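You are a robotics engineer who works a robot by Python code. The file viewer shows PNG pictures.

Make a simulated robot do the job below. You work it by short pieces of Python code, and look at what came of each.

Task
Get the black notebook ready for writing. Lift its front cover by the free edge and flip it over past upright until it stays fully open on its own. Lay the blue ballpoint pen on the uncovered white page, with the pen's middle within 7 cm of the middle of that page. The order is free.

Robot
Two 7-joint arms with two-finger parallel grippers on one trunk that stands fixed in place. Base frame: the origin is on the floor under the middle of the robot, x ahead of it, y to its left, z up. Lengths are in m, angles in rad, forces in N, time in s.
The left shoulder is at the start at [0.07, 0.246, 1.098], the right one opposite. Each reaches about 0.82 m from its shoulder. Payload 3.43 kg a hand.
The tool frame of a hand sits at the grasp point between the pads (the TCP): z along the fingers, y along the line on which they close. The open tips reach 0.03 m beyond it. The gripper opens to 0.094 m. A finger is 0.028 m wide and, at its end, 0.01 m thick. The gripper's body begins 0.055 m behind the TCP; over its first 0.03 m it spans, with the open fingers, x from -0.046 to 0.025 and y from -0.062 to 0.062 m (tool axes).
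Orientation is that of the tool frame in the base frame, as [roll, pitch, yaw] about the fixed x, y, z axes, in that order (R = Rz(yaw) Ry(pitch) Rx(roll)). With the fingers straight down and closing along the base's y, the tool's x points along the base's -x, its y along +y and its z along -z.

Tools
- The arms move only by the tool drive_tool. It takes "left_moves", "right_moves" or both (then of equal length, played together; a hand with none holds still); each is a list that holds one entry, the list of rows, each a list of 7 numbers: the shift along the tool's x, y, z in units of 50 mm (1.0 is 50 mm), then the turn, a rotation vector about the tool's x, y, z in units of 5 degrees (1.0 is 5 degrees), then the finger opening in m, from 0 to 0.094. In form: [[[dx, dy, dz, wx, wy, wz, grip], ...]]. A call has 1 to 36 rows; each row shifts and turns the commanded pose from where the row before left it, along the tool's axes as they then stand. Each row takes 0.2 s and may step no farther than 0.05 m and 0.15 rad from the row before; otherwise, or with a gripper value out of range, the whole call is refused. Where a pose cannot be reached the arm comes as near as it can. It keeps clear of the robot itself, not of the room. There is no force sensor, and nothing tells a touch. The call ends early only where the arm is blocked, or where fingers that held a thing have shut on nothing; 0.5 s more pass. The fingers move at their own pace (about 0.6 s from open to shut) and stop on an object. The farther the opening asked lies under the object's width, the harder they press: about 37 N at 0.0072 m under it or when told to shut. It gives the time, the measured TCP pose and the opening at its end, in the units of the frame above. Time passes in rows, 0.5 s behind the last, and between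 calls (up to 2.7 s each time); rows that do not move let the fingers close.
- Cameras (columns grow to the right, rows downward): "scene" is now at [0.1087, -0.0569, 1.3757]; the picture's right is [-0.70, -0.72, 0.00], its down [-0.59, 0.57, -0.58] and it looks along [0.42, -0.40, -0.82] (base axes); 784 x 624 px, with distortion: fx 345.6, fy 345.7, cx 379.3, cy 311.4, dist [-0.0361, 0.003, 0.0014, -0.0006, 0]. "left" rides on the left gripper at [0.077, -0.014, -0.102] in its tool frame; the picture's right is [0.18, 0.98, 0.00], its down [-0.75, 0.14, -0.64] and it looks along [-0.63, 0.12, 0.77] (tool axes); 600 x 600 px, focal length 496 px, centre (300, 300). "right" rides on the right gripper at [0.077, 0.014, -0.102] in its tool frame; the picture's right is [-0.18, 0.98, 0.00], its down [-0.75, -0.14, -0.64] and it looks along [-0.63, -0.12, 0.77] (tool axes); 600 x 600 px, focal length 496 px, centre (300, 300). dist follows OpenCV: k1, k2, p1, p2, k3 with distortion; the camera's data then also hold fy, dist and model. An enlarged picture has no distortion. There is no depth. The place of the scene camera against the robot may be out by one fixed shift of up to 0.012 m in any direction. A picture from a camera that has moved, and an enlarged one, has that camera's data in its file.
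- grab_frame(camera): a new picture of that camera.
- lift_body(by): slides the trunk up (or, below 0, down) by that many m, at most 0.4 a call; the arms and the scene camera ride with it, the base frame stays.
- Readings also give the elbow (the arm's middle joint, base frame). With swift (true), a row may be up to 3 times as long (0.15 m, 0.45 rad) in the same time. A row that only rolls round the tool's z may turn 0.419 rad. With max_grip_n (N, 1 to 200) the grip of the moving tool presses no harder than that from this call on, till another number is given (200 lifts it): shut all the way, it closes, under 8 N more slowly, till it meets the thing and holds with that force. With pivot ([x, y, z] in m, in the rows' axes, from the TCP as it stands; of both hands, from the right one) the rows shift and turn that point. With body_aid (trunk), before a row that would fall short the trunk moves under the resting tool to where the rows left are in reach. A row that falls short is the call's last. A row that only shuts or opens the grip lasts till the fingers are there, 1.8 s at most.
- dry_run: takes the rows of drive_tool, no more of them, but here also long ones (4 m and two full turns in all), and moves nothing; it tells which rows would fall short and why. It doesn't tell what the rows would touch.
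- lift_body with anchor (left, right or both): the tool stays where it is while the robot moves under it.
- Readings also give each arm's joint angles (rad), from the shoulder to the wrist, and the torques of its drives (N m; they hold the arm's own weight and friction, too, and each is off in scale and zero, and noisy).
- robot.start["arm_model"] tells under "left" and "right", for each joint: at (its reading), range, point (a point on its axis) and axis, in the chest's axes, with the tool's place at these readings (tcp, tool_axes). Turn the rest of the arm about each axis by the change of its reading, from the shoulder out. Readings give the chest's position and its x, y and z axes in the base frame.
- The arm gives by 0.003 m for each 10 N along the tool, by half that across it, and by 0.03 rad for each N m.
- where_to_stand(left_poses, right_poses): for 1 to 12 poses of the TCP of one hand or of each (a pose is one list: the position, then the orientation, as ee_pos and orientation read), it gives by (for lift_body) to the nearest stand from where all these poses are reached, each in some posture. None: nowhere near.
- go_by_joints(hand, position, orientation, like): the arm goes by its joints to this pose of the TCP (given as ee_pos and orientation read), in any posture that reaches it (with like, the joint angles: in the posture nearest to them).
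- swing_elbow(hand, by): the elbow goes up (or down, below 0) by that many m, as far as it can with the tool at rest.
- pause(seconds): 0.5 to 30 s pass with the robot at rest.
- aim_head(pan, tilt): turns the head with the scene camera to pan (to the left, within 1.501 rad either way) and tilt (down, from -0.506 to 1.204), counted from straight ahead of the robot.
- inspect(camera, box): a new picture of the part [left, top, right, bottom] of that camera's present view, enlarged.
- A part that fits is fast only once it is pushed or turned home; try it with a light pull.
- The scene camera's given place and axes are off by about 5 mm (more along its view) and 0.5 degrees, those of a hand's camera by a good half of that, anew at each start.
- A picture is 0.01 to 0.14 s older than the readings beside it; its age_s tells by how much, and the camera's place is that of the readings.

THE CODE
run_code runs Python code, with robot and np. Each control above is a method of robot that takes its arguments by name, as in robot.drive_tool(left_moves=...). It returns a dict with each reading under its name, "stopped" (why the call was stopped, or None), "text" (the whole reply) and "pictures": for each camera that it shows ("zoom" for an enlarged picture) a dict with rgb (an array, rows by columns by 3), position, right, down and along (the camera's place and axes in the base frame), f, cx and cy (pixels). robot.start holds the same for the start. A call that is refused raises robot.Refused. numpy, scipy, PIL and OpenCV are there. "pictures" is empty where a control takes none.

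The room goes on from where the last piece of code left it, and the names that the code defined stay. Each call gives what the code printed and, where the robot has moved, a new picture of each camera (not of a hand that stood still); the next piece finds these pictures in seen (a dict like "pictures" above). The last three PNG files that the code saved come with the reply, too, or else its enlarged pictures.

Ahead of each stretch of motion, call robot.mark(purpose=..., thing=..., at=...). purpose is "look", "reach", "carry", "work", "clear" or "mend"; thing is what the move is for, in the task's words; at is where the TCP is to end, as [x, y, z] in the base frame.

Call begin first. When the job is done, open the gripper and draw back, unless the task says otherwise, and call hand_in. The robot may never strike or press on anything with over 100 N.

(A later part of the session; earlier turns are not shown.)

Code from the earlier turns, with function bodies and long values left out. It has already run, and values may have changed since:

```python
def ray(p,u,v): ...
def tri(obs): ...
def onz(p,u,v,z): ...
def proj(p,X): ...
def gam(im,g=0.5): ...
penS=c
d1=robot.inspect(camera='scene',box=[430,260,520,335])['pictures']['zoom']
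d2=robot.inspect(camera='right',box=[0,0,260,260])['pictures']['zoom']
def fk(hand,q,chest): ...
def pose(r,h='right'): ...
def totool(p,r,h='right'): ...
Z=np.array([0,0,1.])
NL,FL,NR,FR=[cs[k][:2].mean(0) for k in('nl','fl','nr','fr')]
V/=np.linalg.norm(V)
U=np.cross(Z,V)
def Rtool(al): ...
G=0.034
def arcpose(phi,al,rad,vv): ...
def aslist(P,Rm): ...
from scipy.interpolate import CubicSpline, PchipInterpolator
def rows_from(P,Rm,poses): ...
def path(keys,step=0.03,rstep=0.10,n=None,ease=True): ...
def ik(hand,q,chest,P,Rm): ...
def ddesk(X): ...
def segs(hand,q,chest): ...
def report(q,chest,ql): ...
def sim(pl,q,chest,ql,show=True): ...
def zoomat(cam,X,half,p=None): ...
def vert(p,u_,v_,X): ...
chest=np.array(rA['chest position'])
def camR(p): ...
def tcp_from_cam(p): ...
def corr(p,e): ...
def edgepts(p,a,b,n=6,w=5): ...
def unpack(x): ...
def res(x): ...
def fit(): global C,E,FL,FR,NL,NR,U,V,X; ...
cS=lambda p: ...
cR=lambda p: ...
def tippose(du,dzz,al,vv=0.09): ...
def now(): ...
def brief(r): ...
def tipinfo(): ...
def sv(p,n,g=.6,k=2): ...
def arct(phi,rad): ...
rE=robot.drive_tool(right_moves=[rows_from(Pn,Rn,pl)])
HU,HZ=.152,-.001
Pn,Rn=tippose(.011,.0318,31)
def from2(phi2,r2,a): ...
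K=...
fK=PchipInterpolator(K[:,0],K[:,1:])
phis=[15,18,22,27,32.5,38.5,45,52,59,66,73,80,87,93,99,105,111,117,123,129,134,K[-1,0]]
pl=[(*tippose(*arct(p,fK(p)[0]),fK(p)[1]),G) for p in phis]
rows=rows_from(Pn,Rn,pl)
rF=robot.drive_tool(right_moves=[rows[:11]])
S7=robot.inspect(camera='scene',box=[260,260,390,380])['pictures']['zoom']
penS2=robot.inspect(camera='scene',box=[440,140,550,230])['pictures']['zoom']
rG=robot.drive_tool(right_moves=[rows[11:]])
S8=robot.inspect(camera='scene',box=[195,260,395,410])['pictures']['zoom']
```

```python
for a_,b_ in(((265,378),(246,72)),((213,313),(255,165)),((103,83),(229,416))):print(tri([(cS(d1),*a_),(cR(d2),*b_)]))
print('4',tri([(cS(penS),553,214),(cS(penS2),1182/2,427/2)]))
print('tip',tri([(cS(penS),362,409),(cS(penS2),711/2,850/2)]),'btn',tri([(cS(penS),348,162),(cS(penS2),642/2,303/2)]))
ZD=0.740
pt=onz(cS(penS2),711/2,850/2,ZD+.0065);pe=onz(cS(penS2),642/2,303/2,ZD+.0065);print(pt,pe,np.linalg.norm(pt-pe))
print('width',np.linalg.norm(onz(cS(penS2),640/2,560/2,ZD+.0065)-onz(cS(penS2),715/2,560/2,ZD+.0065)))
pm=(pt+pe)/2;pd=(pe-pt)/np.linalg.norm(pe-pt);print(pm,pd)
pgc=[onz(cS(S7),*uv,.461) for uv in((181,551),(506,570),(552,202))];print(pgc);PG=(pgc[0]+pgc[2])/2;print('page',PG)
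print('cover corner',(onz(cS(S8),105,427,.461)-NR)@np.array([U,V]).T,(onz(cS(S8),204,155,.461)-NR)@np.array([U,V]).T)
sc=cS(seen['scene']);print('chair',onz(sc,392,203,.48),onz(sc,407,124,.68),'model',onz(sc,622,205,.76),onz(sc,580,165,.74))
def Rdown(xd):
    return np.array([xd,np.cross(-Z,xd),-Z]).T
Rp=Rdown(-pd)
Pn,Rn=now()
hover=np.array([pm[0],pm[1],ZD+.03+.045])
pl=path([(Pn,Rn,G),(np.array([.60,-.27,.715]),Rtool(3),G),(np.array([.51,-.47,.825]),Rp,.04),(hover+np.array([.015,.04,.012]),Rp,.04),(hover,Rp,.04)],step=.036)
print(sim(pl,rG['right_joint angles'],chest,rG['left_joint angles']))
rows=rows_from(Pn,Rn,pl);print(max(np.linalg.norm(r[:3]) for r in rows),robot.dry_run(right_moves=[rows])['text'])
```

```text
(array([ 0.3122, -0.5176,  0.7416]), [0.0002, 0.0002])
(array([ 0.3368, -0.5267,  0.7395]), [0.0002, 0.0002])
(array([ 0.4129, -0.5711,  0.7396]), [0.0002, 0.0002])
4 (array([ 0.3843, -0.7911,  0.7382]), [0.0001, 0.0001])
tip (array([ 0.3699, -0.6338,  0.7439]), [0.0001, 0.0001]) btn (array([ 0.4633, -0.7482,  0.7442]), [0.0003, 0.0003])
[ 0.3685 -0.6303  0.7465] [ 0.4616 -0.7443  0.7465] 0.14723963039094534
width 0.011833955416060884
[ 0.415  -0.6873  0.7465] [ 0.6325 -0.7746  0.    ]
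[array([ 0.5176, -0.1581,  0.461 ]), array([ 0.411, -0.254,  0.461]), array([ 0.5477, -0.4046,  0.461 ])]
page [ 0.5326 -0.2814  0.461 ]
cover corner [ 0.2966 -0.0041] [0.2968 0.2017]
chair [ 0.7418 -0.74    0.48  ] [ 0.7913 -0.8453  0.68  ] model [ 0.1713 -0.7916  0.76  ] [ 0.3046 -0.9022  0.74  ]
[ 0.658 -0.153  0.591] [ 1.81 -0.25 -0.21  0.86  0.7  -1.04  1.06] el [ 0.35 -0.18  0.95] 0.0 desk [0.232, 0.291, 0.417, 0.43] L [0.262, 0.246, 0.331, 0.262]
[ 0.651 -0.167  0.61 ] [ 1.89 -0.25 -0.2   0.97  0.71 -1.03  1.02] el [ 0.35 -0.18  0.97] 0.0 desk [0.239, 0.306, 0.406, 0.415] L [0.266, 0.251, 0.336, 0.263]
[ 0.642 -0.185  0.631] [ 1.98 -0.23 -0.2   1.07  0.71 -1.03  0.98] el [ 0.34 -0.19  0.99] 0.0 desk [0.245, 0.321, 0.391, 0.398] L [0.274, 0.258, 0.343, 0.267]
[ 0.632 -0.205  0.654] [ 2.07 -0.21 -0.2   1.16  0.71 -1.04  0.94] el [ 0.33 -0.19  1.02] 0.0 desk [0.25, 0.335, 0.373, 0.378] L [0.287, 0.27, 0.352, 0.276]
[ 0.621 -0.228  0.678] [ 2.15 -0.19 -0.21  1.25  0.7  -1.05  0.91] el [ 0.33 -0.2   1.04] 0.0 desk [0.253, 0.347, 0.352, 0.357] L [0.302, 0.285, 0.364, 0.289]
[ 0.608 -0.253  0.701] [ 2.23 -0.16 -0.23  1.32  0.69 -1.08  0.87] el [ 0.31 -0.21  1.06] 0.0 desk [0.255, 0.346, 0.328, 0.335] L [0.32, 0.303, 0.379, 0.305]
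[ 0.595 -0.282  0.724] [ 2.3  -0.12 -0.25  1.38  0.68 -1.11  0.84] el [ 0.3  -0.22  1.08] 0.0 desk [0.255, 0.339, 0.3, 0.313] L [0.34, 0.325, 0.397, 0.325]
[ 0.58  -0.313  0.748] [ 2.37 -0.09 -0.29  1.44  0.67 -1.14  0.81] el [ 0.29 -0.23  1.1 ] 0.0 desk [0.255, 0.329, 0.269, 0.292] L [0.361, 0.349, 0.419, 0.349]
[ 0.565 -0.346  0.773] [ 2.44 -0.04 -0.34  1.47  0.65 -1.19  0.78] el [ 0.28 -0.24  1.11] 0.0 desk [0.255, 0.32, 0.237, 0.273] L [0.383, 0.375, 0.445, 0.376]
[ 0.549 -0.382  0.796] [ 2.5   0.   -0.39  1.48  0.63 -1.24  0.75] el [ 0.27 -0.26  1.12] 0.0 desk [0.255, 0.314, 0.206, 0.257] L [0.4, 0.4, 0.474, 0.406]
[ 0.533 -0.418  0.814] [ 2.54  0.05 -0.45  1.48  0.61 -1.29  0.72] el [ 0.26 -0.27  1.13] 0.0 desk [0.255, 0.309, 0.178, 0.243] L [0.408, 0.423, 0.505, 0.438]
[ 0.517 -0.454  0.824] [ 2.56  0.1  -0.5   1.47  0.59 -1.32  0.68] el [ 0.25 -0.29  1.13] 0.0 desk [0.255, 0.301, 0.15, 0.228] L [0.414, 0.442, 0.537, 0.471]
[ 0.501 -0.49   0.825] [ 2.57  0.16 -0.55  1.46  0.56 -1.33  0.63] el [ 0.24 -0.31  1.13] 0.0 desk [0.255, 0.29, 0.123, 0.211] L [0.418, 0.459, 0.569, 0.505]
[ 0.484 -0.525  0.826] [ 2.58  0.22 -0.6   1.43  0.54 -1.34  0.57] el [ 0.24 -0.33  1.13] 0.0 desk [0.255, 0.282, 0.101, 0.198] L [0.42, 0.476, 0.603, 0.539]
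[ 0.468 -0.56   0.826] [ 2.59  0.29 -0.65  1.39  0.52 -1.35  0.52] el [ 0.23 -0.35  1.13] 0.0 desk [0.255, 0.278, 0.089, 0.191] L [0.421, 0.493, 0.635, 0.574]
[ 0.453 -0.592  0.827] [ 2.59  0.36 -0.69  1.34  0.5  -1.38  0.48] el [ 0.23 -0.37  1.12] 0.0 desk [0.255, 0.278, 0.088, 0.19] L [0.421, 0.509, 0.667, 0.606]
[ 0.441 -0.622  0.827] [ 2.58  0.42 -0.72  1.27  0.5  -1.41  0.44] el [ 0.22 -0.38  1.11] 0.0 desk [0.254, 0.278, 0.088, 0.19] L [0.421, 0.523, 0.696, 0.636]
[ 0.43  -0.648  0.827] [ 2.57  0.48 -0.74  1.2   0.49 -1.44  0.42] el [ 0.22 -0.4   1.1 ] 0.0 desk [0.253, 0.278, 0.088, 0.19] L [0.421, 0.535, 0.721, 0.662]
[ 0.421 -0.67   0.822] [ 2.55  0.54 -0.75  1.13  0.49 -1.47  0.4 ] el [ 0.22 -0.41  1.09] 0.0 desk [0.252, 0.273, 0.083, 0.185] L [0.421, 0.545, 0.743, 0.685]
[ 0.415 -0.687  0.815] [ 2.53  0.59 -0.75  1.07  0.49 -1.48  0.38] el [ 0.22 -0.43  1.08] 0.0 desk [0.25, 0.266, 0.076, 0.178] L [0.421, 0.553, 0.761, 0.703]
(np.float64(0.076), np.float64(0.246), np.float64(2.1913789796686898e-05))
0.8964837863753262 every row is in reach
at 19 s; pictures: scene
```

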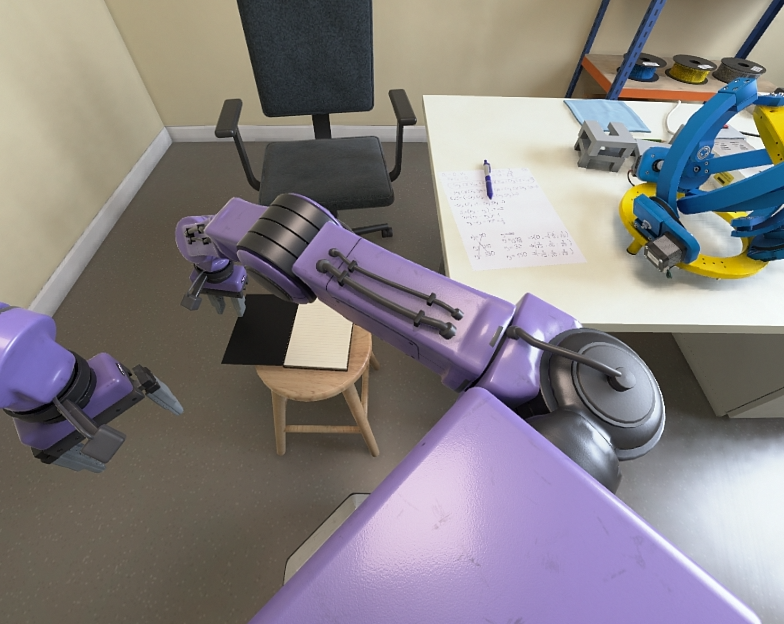

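```python
for r_ in rows:r_[6]=G
robot.mark(purpose='reach',thing='blue ballpoint pen',at=[0.416,-0.689,0.771])
rH=robot.drive_tool(right_moves=[rows]);brief(rH);print(now(),hover)
R9=robot.inspect(camera='right',box=[100,20,500,420])['pictures']['zoom']
sv(R9,'a',g=1)
```

```text
{'time_s': 23.0, 'stopped': None, 'right_ee_pos': [0.4166, -0.6862, 0.8154], 'right_orientation': [3.14, 0.001, 2.26], 'right_finger_gap': 0.034, 'right_joint angles': [2.532, 0.597, -0.744, 1.066, 0.482, -1.482, 0.379], 'right_joint torques': [10.29, -7.57, 0.12, -8.8, -0.14, 0.02, 0.06], 'chest position': [0.0005, -0.0009, 0.9076]}
(array([ 0.4157, -0.6875,  0.814 ]), array([[-0.6362,  0.7715,  0.0047],
       [ 0.7715,  0.6363, -0.0017],
       [-0.0043,  0.0025, -1.    ]])) [ 0.415  -0.6873  0.815 ]
at 23 s; pictures: scene, right, a.png
```

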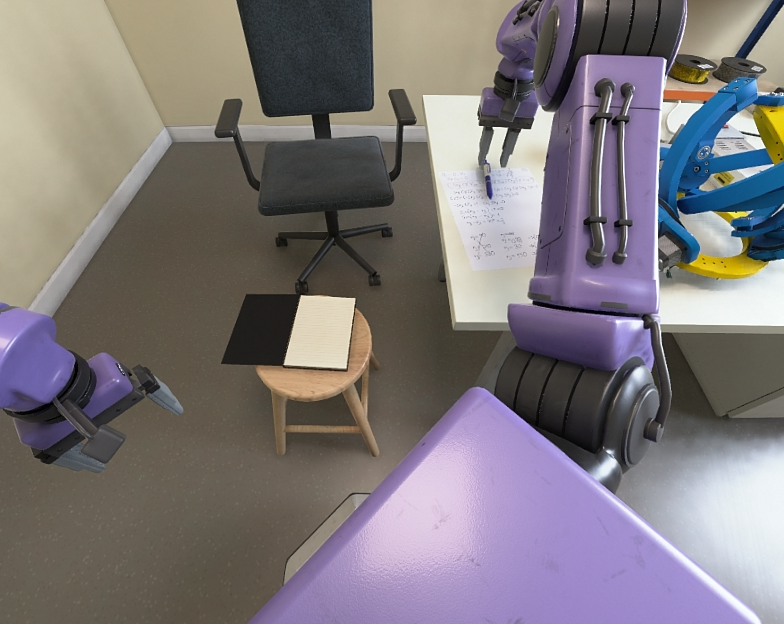

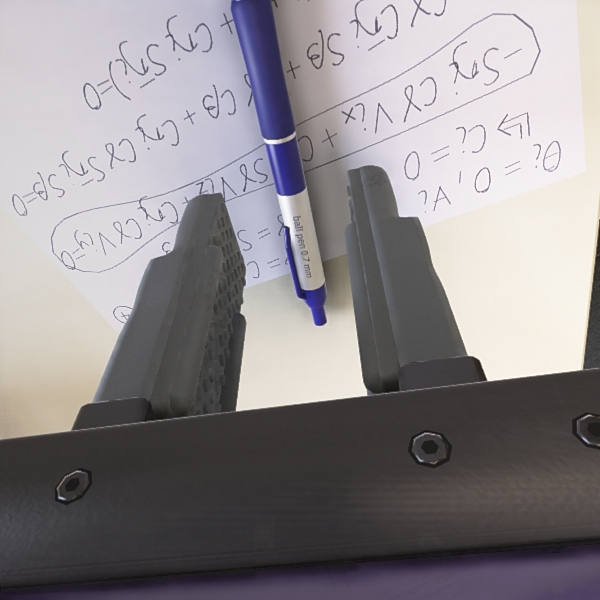

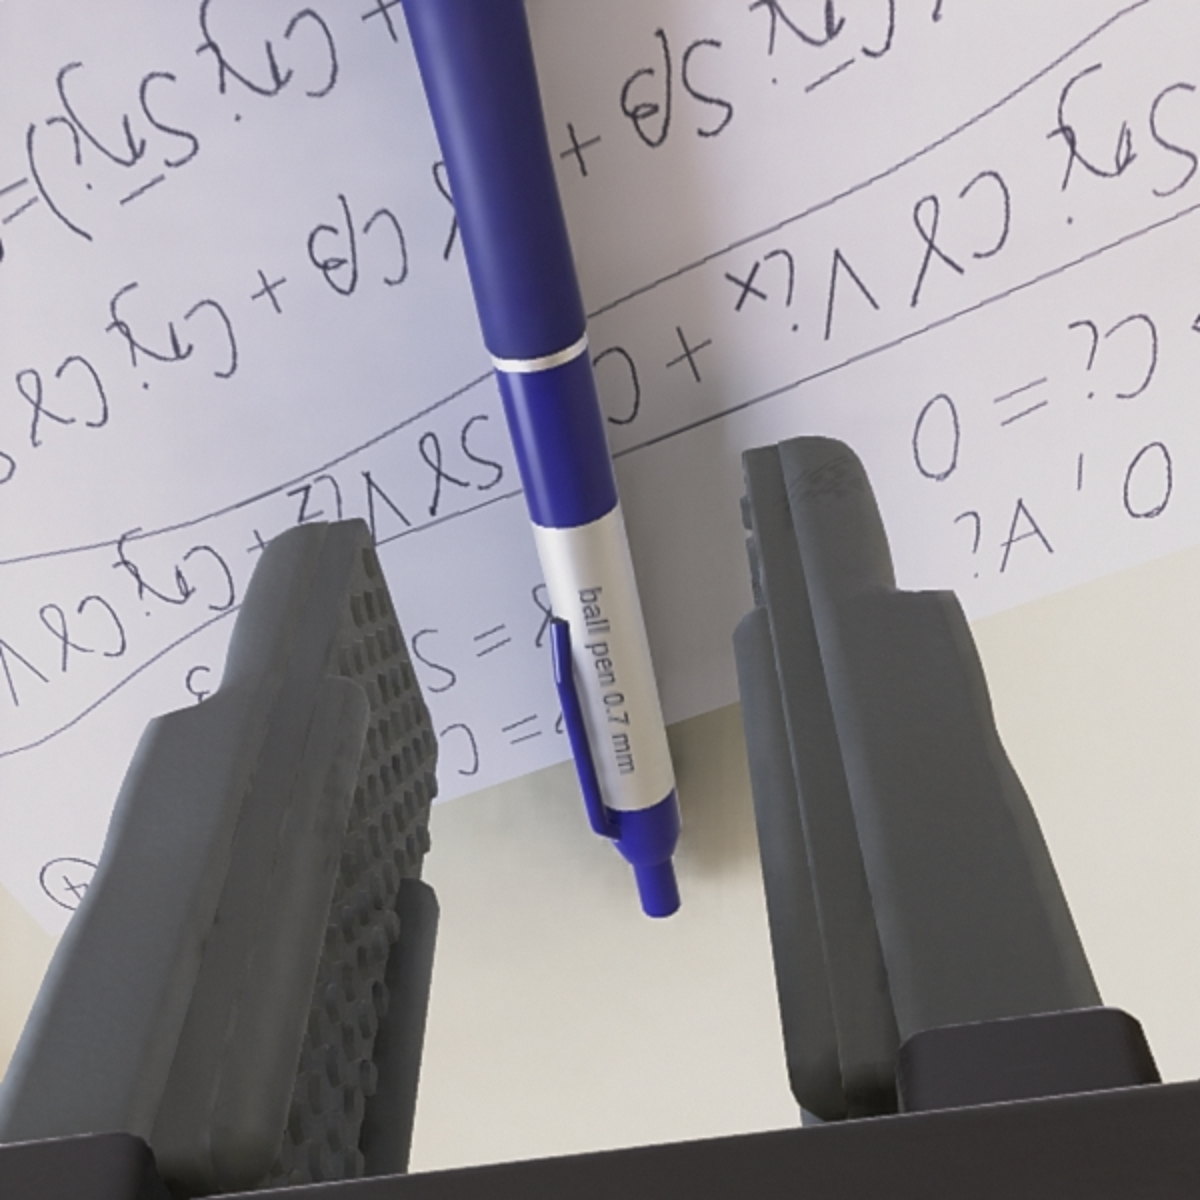

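```python
q9=cR(R9);q2=cS(penS2)
for a_,b_ in(((689,354),(564,621)),((580,150),(626,717)),((268,291),(869,698))):print(tri([(q9,a_[0]/2,a_[1]/2),(q2,b_[0]/2,b_[1]/2)]))
Pn,Rn=now()
for uv in((464,0),(541,358),(575,513),(659,905),(560,620)):
    X_=onz(q9,uv[0]/2,uv[1]/2,.7455);print(X_,Rn.T@(X_-Pn))
```

```text
(array([ 0.4242, -0.6754,  0.7368]), [0.0004, 0.0004])
(array([ 0.4021, -0.6613,  0.7371]), [0.0007, 0.0007])
(array([ 0.3779, -0.6916,  0.7381]), [0.0008, 0.0008])
[ 0.384  -0.6528  0.7455] [ 0.0472 -0.0026  0.0683]
[ 0.4072 -0.6812  0.7455] [ 0.0106 -0.0028  0.0684]
[ 0.4197 -0.6964  0.7455] [-0.0091 -0.0028  0.0685]
[ 0.4616 -0.7476  0.7455] [-0.0753 -0.003   0.0688]
[ 0.4253 -0.7107  0.7455] [-0.0237 -0.0076  0.0686]
at 23 s; pictures: none, as the robot has not moved
```

```python
gp=Pn+Rn@np.array([0.001,-0.003,0.0437]);gp[2]=0.7703
pl=path([(Pn,Rn,G),(gp+Z*.012,Rp,G),(gp,Rp,G)],n=6)
rI=robot.drive_tool(right_moves=[rows_from(Pn,Rn,pl)+[[0,0,0,0,0,0,G],[0,0,0,0,0,0,0.0]]],max_grip_n=14);brief(rI);print(now()[0],gp)
S10=robot.inspect(camera='scene',box=[440,130,540,215])['pictures']['zoom']
```

```text
{'time_s': 26.7, 'stopped': None, 'right_ee_pos': [0.4105, -0.6899, 0.7723], 'right_orientation': [3.141, -0.005, 2.251], 'right_finger_gap': 0.0103, 'right_joint angles': [2.478, 0.63, -0.728, 1.107, 0.457, -1.372, 0.33], 'right_joint torques': [10.07, -7.1, 0.35, -8.25, 0.06, -0.11, 0.16], 'chest position': [0.0005, -0.0008, 0.9076]}
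[ 0.4111 -0.6894  0.771 ] [ 0.413  -0.6887  0.7703]
at 27 s; pictures: scene, right, 076_zoom.png
```

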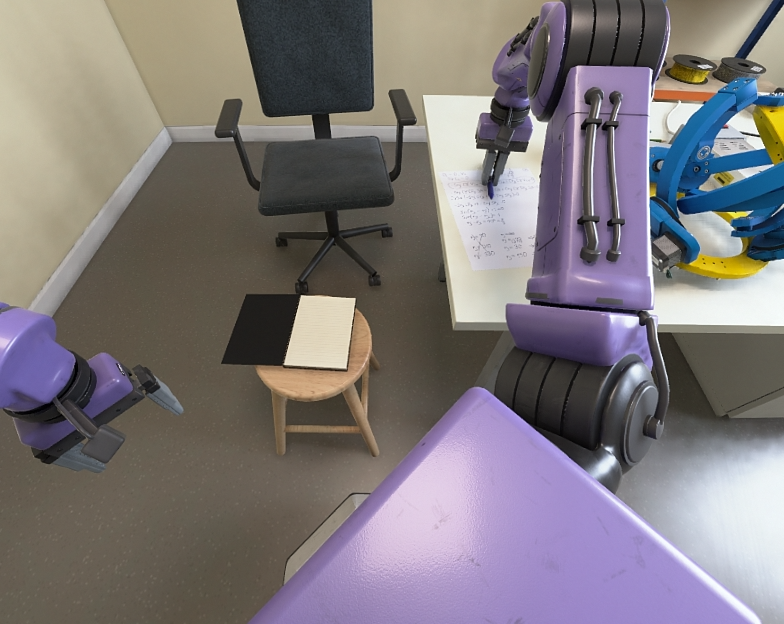

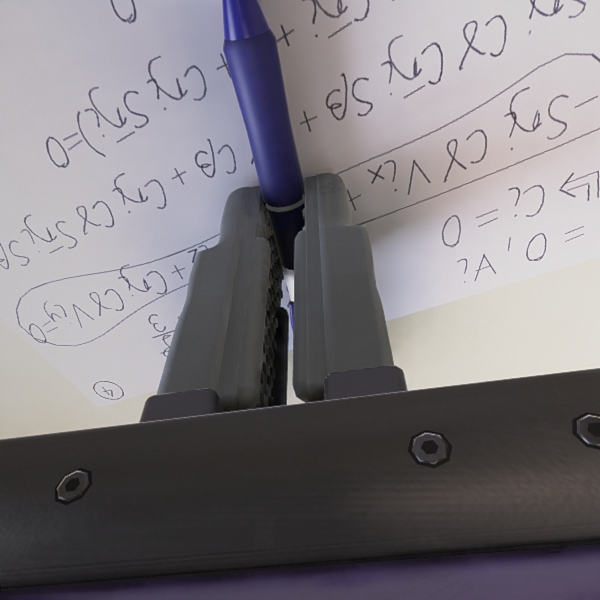

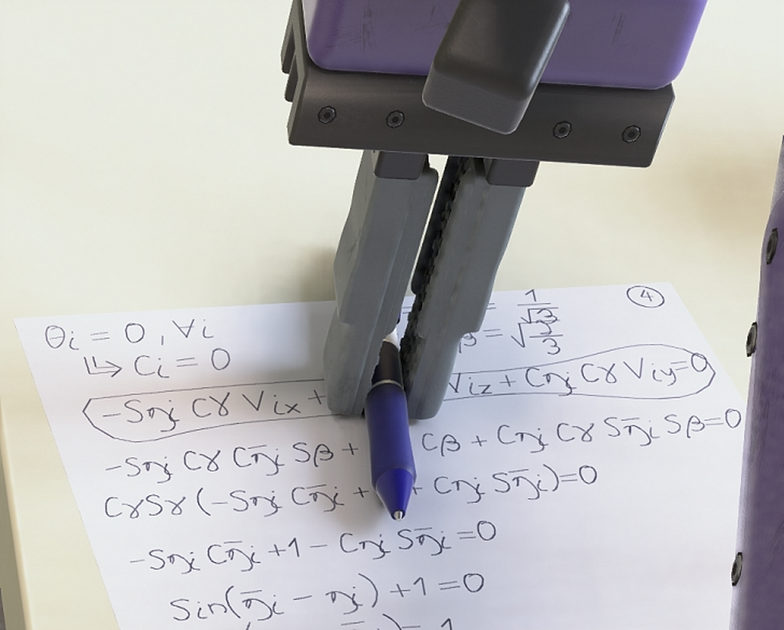

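```python
Pn,Rn=now();Pg=Pn.copy();imG=seen['right']['rgb'].copy()
place=PG.copy();place[2]=0.4612+(0.7712-0.7378)
Rl=Rtool(0)
keys=[(Pn,Rn,0),(Pn+np.array([.003,.008,.035]),Rn,0),(np.array([.44,-.60,.828]),Rn,0),(np.array([.485,-.46,.805]),Rl,0),(np.array([.522,-.33,.67]),Rl,0),(place+Z*.07+np.array([-.001,-.004,0]),Rl,0),(place+Z*.02,Rl,0)]
pl=path(keys,step=.031)
print(sim(pl,rI['right_joint angles'],chest,rI['left_joint angles'],show=False),[p[0].round(3) for p in pl[:6]],len(pl))
rows=rows_from(Pn,Rn,pl);dr=robot.dry_run(right_moves=[rows])['text'];print(dr)
if dr.startswith('every'):
    robot.mark(purpose='carry',thing='blue ballpoint pen',at=[float(x) for x in place])
    rJ=robot.drive_tool(right_moves=[rows[:3]]);brief(rJ)
    S11=robot.inspect(camera='scene',box=[440,110,540,195])['pictures']['zoom']
```

```text
(np.float64(0.052), np.float64(0.306), np.float64(1.7357285434172215e-05)) [array([ 0.412, -0.687,  0.791]), array([ 0.414, -0.681,  0.807]), array([ 0.42 , -0.665,  0.816]), array([ 0.428, -0.637,  0.824]), array([ 0.439, -0.604,  0.828]), array([ 0.449, -0.573,  0.827])] 21
every row is in reach
{'time_s': 28.0, 'stopped': None, 'right_ee_pos': [0.42, -0.6641, 0.8173], 'right_orientation': [3.141, -0.005, 2.251], 'right_finger_gap': 0.0103, 'right_joint angles': [2.564, 0.534, -0.744, 1.164, 0.475, -1.445, 0.403], 'right_joint torques': [11.21, -7.75, 0.43, -8.74, 0.02, -0.14, 0.16], 'chest position': [0.0005, -0.0008, 0.9076]}
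at 28 s; pictures: scene, right, 081_zoom.png
```

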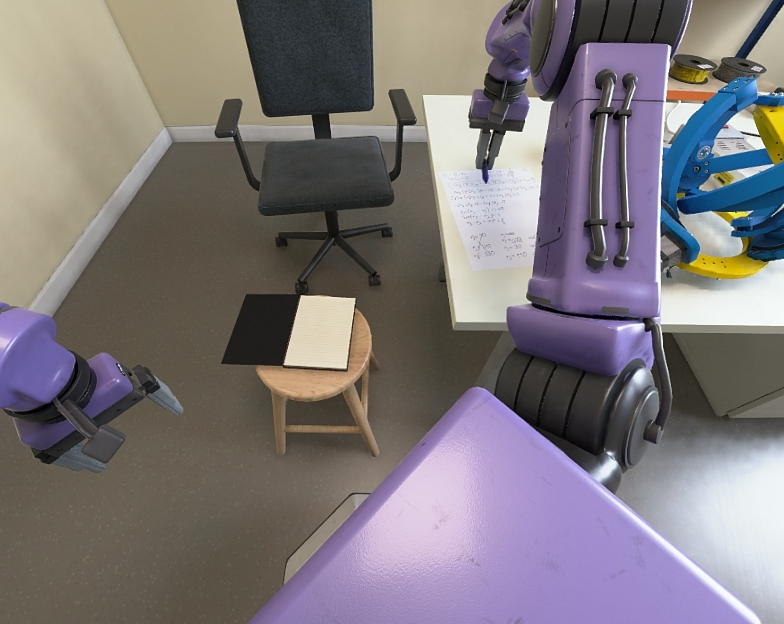

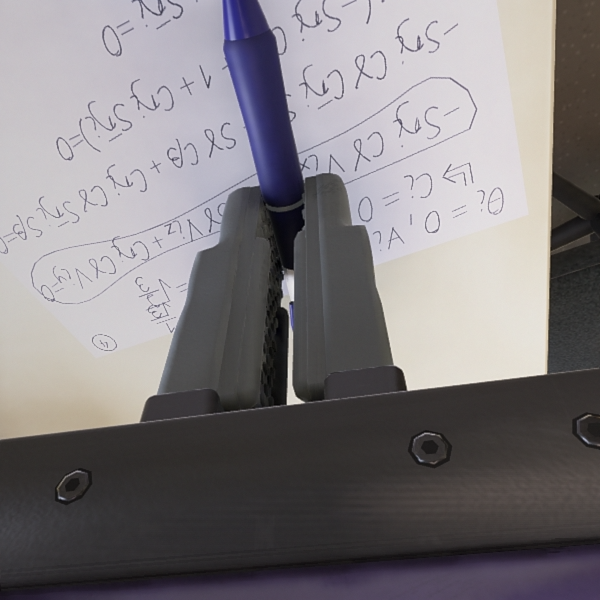

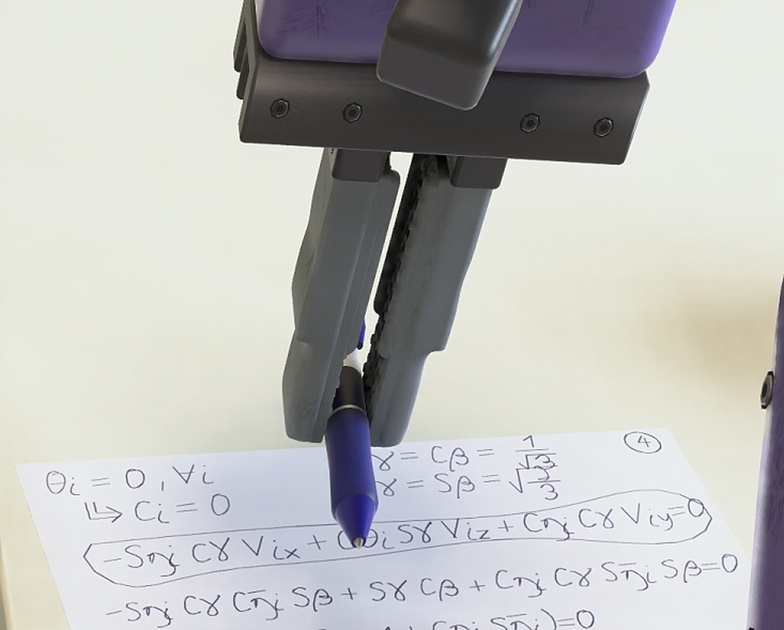

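```python
print(sim(pl[3:],rJ['right_joint angles'],chest,rJ['left_joint angles'],show=False))
rK=robot.drive_tool(right_moves=[rows[3:]]);brief(rK);print(now(),place)
S12=robot.inspect(camera='scene',box=[260,270,390,385])['pictures']['zoom']
```

```text
(np.float64(0.085), np.float64(0.306), np.float64(1.7361752846092567e-05))
{'time_s': 32.1, 'stopped': None, 'right_ee_pos': [0.5302, -0.2798, 0.5143], 'right_orientation': [-3.138, -0.001, 2.31], 'right_finger_gap': 0.0103, 'right_joint angles': [1.932, -0.105, -0.199, 1.468, 0.613, -0.604, 0.609], 'right_joint torques': [15.81, 0.89, -0.92, -4.1, -0.11, -0.01, 0.08], 'chest position': [0.0005, -0.0006, 0.908]}
(array([ 0.5293, -0.2787,  0.5153]), array([[-0.6717,  0.7408, -0.0015],
       [ 0.7408,  0.6717, -0.0015],
       [-0.0001, -0.0021, -1.    ]])) [ 0.5326 -0.2814  0.4946]
at 32 s; pictures: scene, right, 085_zoom.png
```

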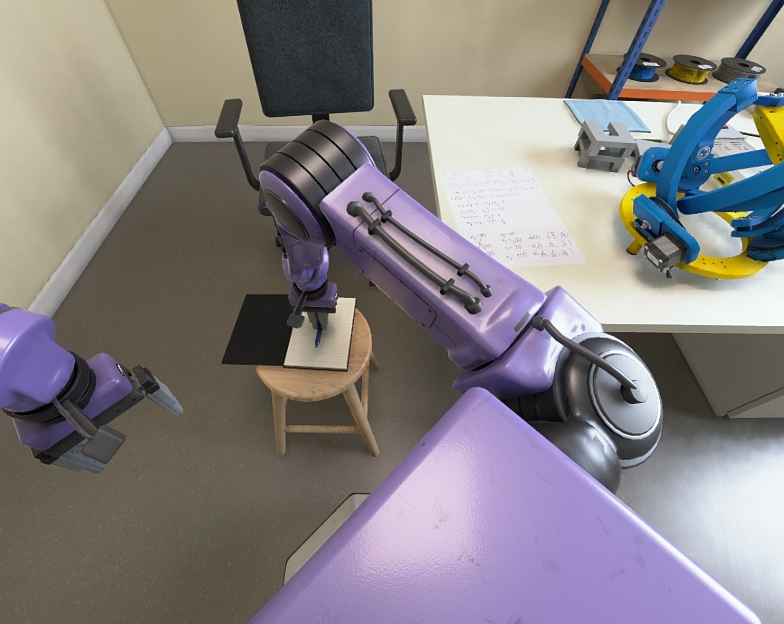

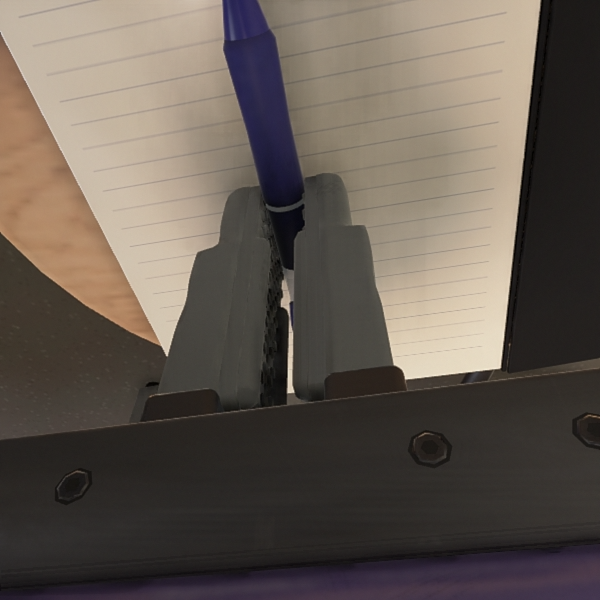

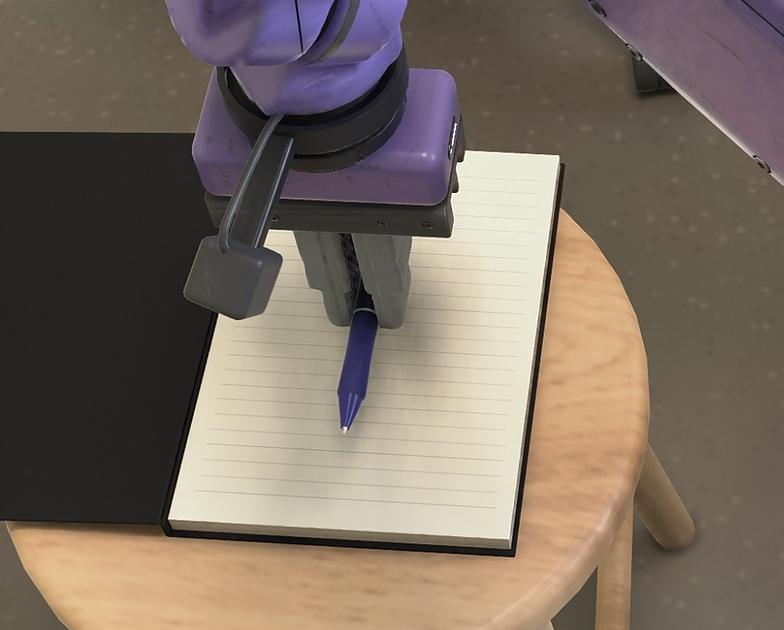

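```python
rows=[[0,0,d/50,0,0,0,0.0] for d in(7,7,4.5,2.8,0)]+[[0,0,0,0,0,0,0.036]]
rL=robot.drive_tool(right_moves=[rows]);brief(rL);print(now()[0])
```

```text
{'time_s': 33.6, 'stopped': None, 'right_ee_pos': [0.5321, -0.2808, 0.4925], 'right_orientation': [-3.138, -0.001, 2.31], 'right_finger_gap': 0.0365, 'right_joint angles': [1.861, -0.094, -0.199, 1.403, 0.607, -0.59, 0.611], 'right_joint torques': [16.83, 0.8, -1.06, -4.52, -0.01, -0.15, 0.16], 'chest position': [0.0006, -0.0006, 0.908]}
[ 0.5317 -0.2793  0.4931]
at 34 s; pictures: scene, right
```

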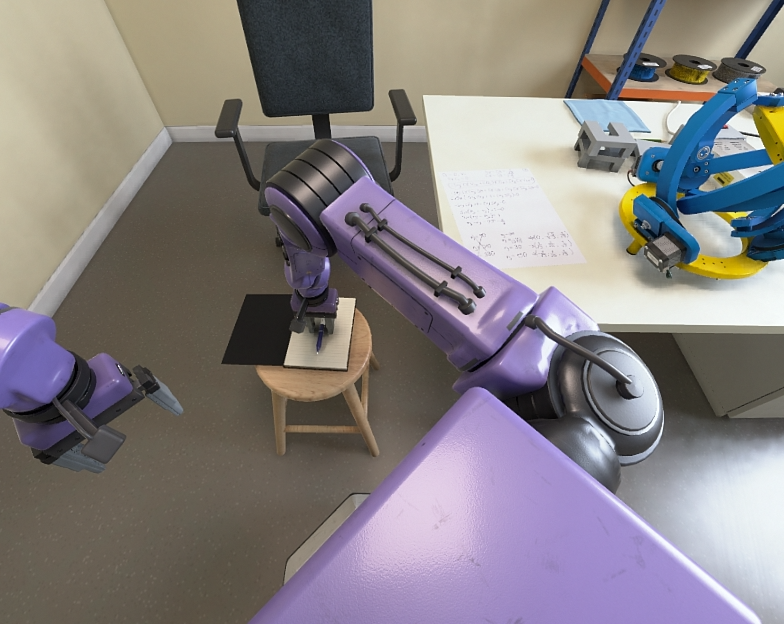

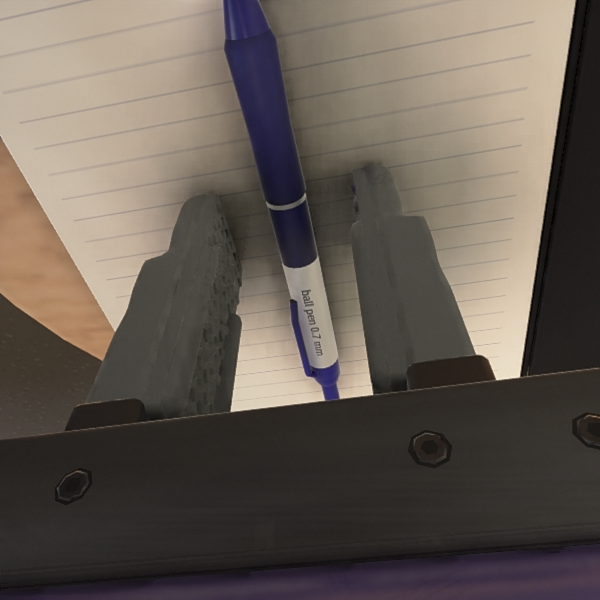

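```python
Pn,Rn=now();end=Pn+np.array([-.02,-.02,.21])
pl=path([(Pn,Rn,.036),(Pn+Z*.05,Rn,.05),(end,Rn,.094)],step=.03)
print(sim(pl,rL['right_joint angles'],chest,rL['left_joint angles'],show=False))
robot.mark(purpose='clear',thing='blue ballpoint pen',at=[float(x) for x in end])
rM=robot.drive_tool(right_moves=[rows_from(Pn,Rn,pl)]);brief(rM)
S13=robot.inspect(camera='scene',box=[205,260,395,410])['pictures']['zoom']
```

```text
(np.float64(0.23), np.float64(0.303), np.float64(9.353581548793307e-06))
{'time_s': 35.7, 'stopped': None, 'right_ee_pos': [0.5095, -0.3014, 0.7033], 'right_orientation': [-3.138, -0.001, 2.31], 'right_finger_gap': 0.094, 'right_joint angles': [2.466, -0.138, -0.25, 1.766, 0.618, -0.901, 0.675], 'right_joint torques': [14.31, 0.26, -1.76, -5.83, -0.07, -0.1, 0.17], 'chest position': [0.0001, 0.0009, 0.9081]}
at 36 s; pictures: scene, right, 092_zoom.png
```

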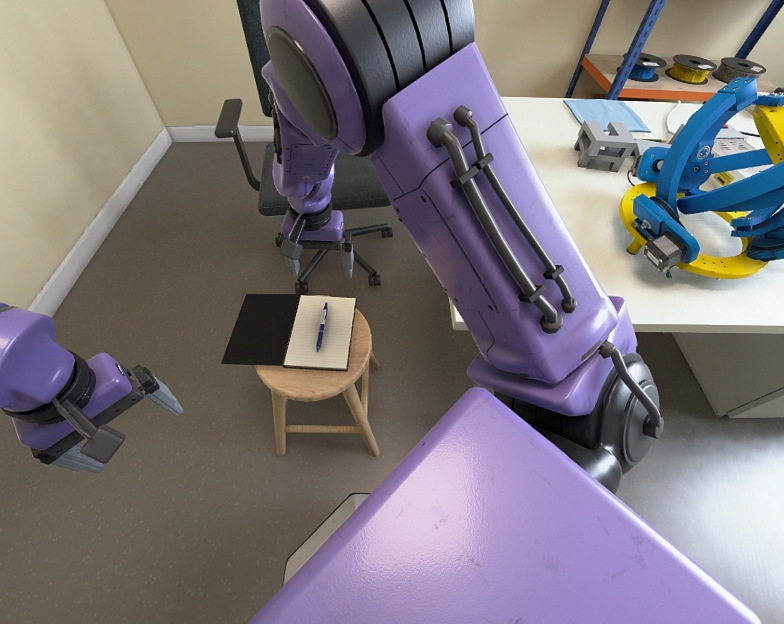

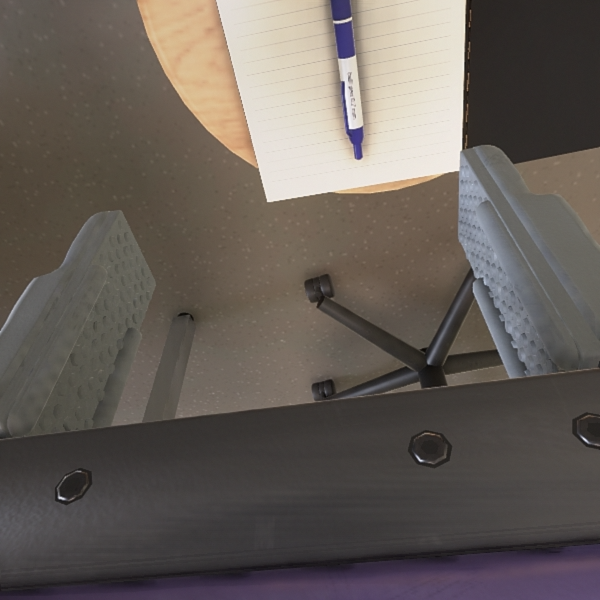

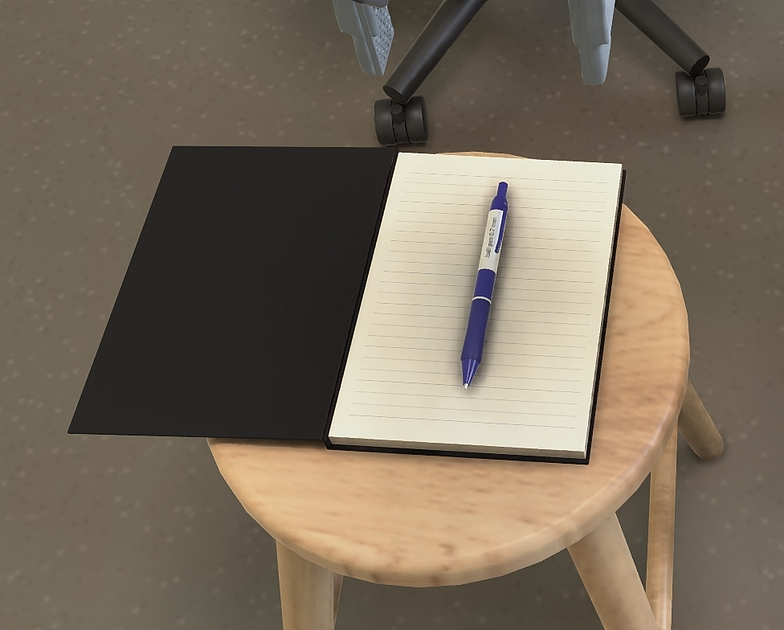

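```python
q=cS(S13)
pc_=np.mean([onz(q,*uv,.461) for uv in((329,436),(586,451),(622,164),(399,153))],0)
pm_=(onz(q,466,389,.467)+onz(q,502,183,.467))/2
print(pc_,pm_,np.linalg.norm((pc_-pm_)[:2]))
for uv,v0 in(((68,433),0),((173,146),.208)):
    o,d=ray(q,*uv);X_=o+d*((NR+V*v0-o)@V)/(d@V);w=X_-NR;print(np.degrees(np.arctan2(w[2]-HZ,HU-w@U))%360)
```

```text
[ 0.5327 -0.2811  0.461 ] [ 0.5351 -0.2836  0.467 ] 0.0034565629787822794
183.72600343895368
183.44176896695254
at 36 s; pictures: none, as the robot has not moved
```

Request:
hand_in()

```text
Handed in.
```

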